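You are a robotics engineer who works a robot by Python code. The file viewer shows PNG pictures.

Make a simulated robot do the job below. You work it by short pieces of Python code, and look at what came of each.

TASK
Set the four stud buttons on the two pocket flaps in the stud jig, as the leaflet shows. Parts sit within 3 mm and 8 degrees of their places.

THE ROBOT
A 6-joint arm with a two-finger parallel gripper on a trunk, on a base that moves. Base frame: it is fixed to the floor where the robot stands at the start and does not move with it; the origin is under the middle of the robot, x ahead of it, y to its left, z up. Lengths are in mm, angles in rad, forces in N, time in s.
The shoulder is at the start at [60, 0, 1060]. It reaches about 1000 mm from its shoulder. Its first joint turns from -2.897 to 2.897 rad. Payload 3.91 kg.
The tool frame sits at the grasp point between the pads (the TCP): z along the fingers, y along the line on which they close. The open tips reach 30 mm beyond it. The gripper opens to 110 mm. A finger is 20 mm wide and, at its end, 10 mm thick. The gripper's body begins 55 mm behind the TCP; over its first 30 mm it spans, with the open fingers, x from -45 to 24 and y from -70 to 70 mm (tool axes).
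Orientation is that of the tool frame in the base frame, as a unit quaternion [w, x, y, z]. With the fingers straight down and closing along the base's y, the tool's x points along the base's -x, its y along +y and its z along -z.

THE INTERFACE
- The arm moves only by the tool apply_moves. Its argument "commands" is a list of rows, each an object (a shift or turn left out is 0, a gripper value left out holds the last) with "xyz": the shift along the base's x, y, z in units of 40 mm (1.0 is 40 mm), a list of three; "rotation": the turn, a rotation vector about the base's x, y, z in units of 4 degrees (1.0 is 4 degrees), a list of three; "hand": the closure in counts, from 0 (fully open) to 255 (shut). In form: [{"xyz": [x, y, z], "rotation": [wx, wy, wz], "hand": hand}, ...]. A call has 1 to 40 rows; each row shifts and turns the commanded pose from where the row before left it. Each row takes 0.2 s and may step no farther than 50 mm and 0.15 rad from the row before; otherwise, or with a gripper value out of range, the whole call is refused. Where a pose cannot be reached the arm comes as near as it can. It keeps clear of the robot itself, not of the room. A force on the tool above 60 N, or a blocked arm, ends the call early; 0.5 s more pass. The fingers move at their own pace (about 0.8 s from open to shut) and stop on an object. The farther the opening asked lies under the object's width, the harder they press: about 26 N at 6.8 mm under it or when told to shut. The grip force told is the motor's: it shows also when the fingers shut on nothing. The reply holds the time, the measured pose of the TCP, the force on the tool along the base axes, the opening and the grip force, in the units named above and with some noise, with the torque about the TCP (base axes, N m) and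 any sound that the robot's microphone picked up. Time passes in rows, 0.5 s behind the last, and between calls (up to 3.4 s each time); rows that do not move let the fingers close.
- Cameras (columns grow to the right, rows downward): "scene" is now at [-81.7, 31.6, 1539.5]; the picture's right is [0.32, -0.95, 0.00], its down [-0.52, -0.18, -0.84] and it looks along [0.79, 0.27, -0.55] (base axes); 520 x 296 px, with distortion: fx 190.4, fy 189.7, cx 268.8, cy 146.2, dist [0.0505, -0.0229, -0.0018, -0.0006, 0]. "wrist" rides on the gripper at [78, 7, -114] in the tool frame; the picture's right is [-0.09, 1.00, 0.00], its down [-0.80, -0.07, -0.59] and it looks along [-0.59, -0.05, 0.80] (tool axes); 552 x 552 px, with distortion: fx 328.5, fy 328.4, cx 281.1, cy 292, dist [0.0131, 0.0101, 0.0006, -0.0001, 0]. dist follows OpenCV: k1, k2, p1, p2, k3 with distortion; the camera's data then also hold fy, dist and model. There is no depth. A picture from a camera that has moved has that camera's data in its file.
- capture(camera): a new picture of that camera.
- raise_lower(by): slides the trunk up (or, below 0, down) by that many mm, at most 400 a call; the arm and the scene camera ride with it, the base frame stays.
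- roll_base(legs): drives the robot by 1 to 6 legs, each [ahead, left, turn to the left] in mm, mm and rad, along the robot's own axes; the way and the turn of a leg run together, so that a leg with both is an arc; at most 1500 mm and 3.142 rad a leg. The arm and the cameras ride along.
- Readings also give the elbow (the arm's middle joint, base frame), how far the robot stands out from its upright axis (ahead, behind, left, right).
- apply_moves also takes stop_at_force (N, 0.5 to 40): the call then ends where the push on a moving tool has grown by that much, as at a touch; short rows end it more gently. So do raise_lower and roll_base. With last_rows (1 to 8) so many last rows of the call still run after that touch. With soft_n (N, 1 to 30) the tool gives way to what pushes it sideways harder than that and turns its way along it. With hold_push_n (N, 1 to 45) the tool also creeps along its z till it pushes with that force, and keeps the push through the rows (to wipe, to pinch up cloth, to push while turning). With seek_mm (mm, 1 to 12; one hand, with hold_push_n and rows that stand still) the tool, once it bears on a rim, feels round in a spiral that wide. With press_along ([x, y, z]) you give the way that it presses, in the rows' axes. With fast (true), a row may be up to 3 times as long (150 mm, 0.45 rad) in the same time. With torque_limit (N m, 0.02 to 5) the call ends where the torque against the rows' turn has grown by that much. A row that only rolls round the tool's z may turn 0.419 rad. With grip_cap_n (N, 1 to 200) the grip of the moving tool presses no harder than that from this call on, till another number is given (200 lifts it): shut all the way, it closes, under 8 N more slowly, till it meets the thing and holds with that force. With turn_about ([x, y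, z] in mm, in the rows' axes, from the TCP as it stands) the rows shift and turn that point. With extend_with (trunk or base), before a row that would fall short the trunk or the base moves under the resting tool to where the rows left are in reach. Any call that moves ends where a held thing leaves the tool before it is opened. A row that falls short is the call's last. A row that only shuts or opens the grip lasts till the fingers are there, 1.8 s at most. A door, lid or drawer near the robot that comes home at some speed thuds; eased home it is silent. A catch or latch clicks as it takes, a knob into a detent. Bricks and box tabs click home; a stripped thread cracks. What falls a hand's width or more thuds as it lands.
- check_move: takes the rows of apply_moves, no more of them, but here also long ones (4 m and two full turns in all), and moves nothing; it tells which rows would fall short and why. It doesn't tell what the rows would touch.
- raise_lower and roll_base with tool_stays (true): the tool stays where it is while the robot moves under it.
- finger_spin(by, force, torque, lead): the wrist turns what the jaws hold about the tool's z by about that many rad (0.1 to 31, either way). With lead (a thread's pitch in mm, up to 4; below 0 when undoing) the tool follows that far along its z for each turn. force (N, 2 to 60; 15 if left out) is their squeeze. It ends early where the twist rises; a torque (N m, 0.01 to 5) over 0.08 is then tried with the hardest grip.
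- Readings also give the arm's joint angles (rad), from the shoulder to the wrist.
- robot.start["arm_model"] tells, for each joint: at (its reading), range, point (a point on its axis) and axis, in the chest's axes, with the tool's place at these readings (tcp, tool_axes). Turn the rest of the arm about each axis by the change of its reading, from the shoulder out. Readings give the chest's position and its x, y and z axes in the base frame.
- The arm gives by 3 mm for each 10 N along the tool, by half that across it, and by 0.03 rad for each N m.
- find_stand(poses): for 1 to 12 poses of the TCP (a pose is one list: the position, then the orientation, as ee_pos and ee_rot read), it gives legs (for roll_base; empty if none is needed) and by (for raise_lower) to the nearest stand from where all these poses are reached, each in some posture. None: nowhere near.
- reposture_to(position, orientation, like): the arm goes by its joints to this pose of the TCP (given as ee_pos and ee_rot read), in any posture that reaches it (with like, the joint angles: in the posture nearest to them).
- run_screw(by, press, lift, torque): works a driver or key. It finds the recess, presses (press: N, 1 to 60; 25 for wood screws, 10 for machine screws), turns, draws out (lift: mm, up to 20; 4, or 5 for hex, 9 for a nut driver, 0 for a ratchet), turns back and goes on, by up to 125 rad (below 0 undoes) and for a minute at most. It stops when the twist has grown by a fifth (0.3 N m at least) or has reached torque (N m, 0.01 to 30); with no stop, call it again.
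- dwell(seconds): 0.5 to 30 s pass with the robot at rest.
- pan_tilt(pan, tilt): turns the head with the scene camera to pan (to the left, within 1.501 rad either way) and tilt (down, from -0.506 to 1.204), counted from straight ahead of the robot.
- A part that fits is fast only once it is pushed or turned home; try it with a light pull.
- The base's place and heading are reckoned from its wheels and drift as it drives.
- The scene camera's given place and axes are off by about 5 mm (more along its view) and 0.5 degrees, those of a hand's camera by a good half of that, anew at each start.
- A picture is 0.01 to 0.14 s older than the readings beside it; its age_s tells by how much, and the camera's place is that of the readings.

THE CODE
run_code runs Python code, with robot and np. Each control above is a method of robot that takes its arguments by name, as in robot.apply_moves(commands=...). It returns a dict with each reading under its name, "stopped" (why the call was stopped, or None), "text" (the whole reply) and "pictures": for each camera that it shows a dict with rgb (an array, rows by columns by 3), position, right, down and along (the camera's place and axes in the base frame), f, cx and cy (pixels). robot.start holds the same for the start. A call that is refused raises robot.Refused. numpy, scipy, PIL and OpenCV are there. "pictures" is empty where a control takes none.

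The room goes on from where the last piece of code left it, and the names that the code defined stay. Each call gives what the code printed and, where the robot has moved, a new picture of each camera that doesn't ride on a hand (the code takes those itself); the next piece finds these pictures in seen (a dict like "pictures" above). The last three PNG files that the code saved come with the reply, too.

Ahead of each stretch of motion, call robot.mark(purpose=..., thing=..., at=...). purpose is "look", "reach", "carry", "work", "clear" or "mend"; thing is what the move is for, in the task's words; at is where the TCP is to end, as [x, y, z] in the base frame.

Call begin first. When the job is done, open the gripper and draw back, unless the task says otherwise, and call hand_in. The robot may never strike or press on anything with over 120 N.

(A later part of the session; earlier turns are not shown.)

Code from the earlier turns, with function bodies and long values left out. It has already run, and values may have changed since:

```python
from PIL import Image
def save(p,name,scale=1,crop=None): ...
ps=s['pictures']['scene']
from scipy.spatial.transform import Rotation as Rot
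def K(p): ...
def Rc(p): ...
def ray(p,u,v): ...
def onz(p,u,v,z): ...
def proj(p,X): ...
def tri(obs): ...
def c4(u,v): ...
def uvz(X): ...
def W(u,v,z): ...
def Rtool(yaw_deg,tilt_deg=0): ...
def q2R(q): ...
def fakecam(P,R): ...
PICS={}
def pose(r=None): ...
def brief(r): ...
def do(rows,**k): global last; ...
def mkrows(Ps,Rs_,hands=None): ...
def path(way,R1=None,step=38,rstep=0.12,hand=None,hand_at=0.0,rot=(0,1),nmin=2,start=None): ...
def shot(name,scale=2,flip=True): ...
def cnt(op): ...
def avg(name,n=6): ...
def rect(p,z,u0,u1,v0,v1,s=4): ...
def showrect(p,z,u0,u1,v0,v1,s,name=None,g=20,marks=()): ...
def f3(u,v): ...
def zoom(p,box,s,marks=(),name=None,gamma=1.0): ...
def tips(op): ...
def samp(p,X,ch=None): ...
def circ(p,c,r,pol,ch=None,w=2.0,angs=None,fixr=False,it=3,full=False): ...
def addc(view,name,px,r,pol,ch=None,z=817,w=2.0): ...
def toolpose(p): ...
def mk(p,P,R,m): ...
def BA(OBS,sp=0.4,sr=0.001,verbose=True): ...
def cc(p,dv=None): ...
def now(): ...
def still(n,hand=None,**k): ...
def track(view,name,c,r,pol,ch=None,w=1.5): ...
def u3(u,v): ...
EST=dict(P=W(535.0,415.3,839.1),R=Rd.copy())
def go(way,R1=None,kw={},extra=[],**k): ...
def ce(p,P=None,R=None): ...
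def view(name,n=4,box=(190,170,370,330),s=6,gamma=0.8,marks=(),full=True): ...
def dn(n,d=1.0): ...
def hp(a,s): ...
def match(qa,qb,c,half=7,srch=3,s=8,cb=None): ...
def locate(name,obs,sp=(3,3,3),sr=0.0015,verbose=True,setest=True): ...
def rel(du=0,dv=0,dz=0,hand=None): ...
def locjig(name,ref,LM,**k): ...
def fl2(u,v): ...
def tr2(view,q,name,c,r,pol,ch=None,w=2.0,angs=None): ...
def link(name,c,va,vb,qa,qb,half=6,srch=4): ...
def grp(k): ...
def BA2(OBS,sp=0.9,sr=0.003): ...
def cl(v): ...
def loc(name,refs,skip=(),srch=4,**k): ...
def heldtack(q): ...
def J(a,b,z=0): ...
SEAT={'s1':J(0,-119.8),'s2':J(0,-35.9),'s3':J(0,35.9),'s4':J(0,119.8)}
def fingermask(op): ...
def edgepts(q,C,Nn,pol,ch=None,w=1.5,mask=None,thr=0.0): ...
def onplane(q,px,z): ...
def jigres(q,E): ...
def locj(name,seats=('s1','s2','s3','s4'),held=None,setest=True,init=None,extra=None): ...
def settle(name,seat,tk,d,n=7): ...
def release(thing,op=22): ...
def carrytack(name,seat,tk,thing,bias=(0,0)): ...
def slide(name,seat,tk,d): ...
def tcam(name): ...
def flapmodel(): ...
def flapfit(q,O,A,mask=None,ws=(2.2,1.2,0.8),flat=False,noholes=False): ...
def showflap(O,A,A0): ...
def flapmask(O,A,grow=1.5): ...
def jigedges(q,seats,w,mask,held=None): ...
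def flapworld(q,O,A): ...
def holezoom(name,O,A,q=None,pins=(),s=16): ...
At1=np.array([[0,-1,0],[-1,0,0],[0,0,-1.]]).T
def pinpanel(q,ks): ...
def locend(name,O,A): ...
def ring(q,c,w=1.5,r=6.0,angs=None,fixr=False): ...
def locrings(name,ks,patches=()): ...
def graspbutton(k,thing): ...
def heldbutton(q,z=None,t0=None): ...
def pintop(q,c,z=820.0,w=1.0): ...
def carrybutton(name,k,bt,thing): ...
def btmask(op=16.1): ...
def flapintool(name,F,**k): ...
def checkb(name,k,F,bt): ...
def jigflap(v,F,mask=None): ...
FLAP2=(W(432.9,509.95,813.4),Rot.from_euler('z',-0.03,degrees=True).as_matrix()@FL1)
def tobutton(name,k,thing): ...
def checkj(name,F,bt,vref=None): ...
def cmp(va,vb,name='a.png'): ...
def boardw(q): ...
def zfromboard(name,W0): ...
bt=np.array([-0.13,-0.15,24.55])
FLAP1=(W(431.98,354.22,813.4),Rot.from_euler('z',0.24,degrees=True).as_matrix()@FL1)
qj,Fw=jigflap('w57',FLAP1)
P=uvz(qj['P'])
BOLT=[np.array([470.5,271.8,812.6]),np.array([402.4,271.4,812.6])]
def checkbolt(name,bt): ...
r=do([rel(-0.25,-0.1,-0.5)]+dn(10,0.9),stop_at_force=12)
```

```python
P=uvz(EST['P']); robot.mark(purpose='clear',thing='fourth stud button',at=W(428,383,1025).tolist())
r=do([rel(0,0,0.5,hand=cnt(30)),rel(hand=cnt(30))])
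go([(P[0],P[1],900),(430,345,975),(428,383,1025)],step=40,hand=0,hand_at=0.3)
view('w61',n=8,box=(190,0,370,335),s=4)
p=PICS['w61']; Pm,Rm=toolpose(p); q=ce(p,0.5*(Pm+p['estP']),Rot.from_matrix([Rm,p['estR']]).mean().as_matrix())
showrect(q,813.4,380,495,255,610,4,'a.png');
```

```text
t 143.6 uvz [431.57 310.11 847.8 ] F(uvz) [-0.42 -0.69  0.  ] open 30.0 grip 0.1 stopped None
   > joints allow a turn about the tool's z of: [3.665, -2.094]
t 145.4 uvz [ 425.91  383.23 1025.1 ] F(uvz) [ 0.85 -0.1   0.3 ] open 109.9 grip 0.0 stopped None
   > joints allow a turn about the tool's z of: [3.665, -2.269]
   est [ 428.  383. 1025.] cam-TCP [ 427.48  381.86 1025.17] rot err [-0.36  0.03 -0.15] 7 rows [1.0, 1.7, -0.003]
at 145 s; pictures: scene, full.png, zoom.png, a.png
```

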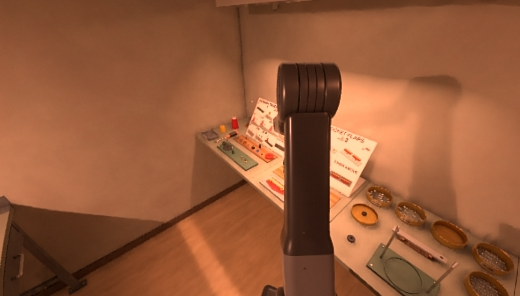

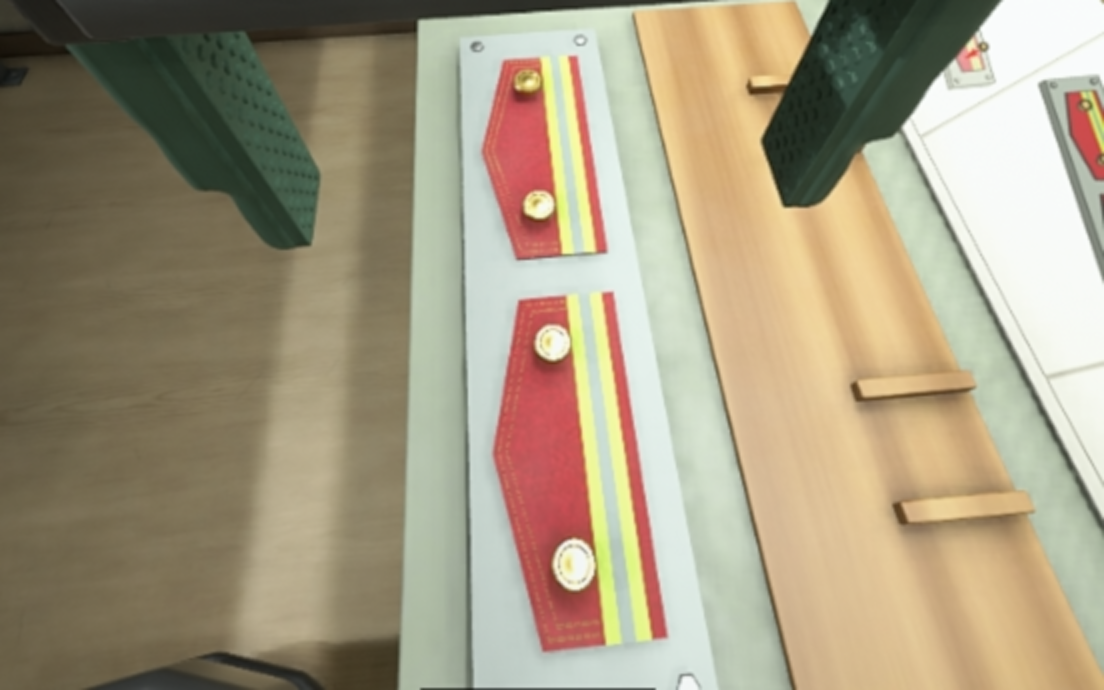

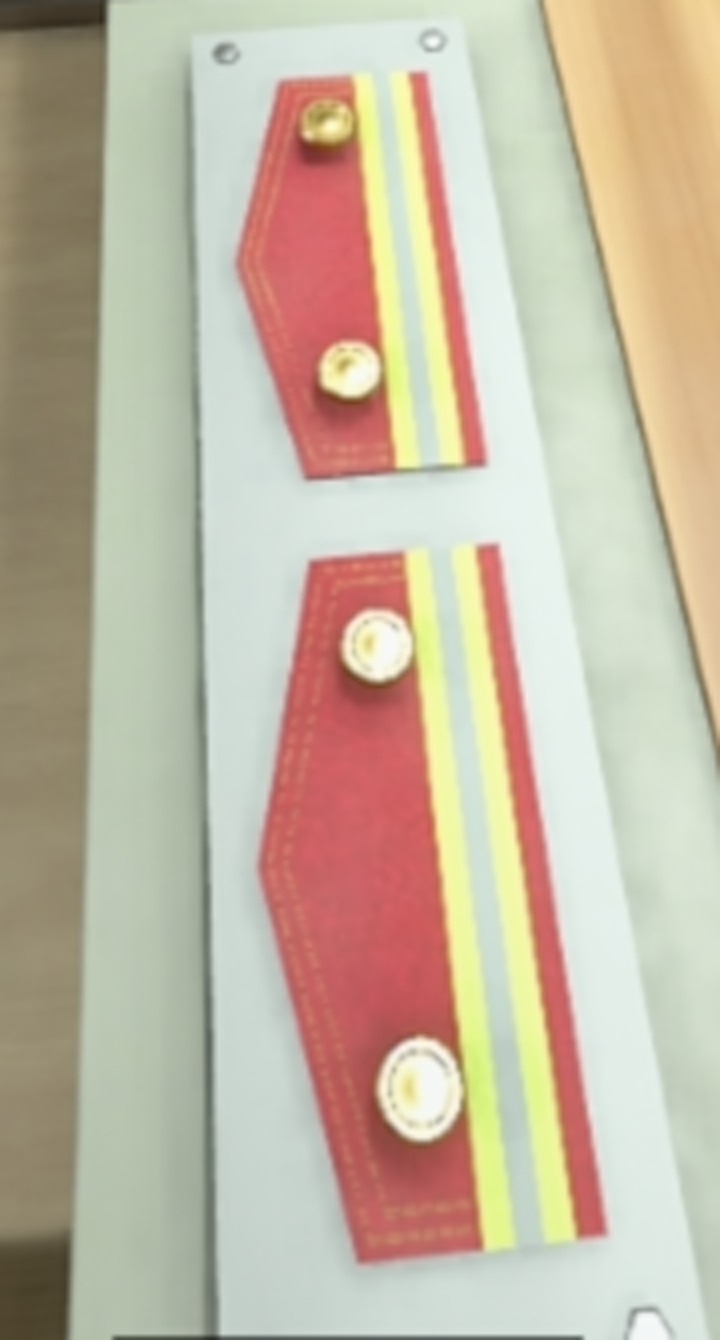

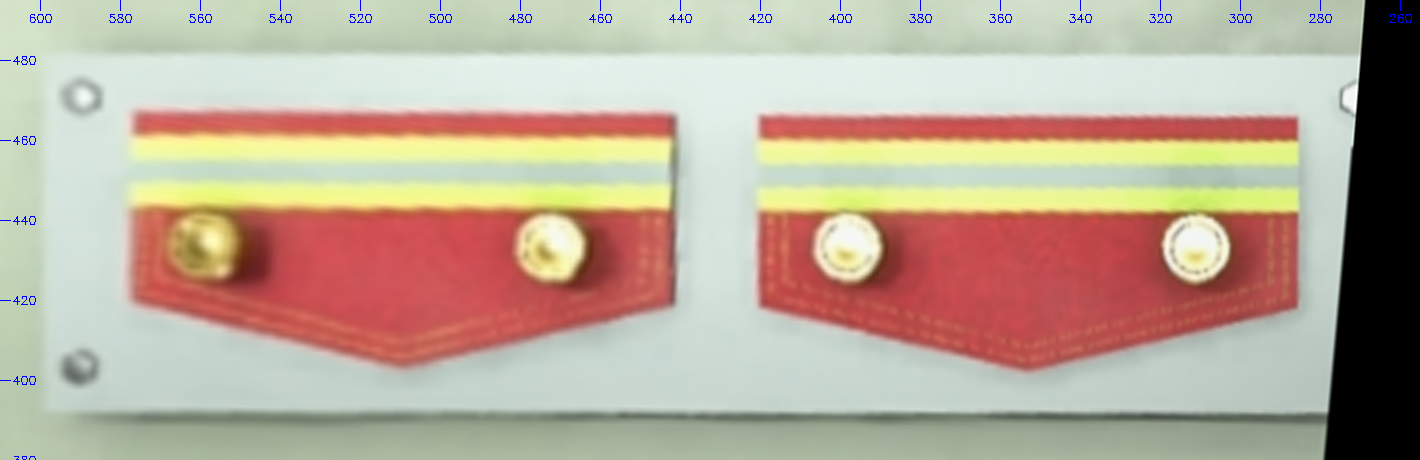

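```python
qj=locj('w61',(),setest=False)
c=np.array([470.1,591.8,812.6]); m,sc=match(cl('w42'),qj,c,6,4); print('bolt',m,sc)
PICS['w61']['locP']=qj['P']-W(0,(m-c)[1],0); qj=cl('w61')
for F in(FLAP1,FLAP2):
    O,A=flapfit(tcam('w61'),qj['R'].T@(F[0]-qj['P']),qj['R'].T@F[1],fingermask(110),noholes=True); flapworld(qj,O,A)
for k in SEAT:
    c,r_,e,n=circ(qj,(*SEAT[k][:2],823.4),8.3,-1,(0,1,0),2.0); print(k,'button - seat',(c-SEAT[k])[:2],'r',round(r_,2))
s1=robot.capture(camera='scene')['pictures']['scene']
Image.fromarray(np.vstack([zoom(ps,(180,90,520,296),3),zoom(s1,(180,90,520,296),3)])).save('a.png')
```

```text
w61 located [ 427.27  382.43 1025.47] rot vs est [-0.14 -0.07 -0.1 ] [('front', 157, 0.0, 0.13), ('back', 158, 0.0, 0.13)]
bolt [469.44 590.17 812.6 ] 0.5583915710449219
{'edge': (65, -0.05), 'end-1': (19, 0.0), 'end1': (19, 0.05), 'sl-1': (32, 0.0), 'sl1': (32, -0.05), 'str1': (65, -0.14), 'str2': (65, -0.05)}
holes [431.45 312.69 812.93] [431.64 396.69 813.41] flap rot (u,v,z) deg [ 0.33  0.94 -0.13]
{'edge': (65, -0.1), 'end-1': (19, 0.01), 'end1': (19, 0.0), 'sl-1': (32, -0.0), 'sl1': (32, -0.05), 'str1': (65, -0.25), 'str2': (65, -0.05)}
holes [432.25 469.12 813.54] [432.67 553.12 814.03] flap rot (u,v,z) deg [ 0.33  0.44 -0.29]
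s1 button - seat [0.37 0.27] r 8.03
s2 button - seat [0.38 0.92] r 8.11
s3 button - seat [0.32 1.29] r 8.16
s4 button - seat [0.76 1.73] r 8.29
at 145 s; pictures: a.png
```

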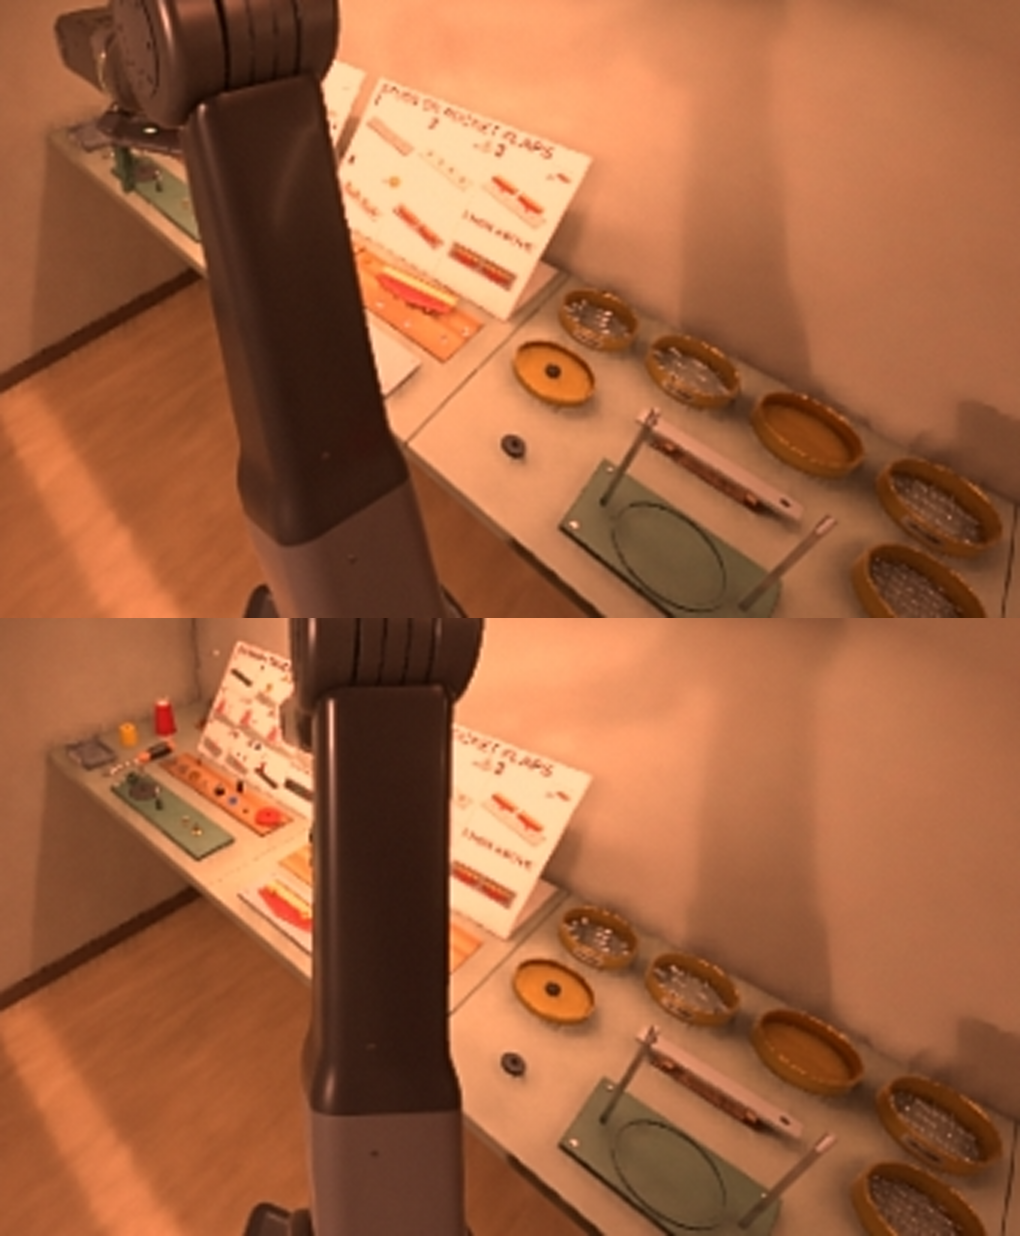

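Request:
hand_in()

```text
Handed in.
```

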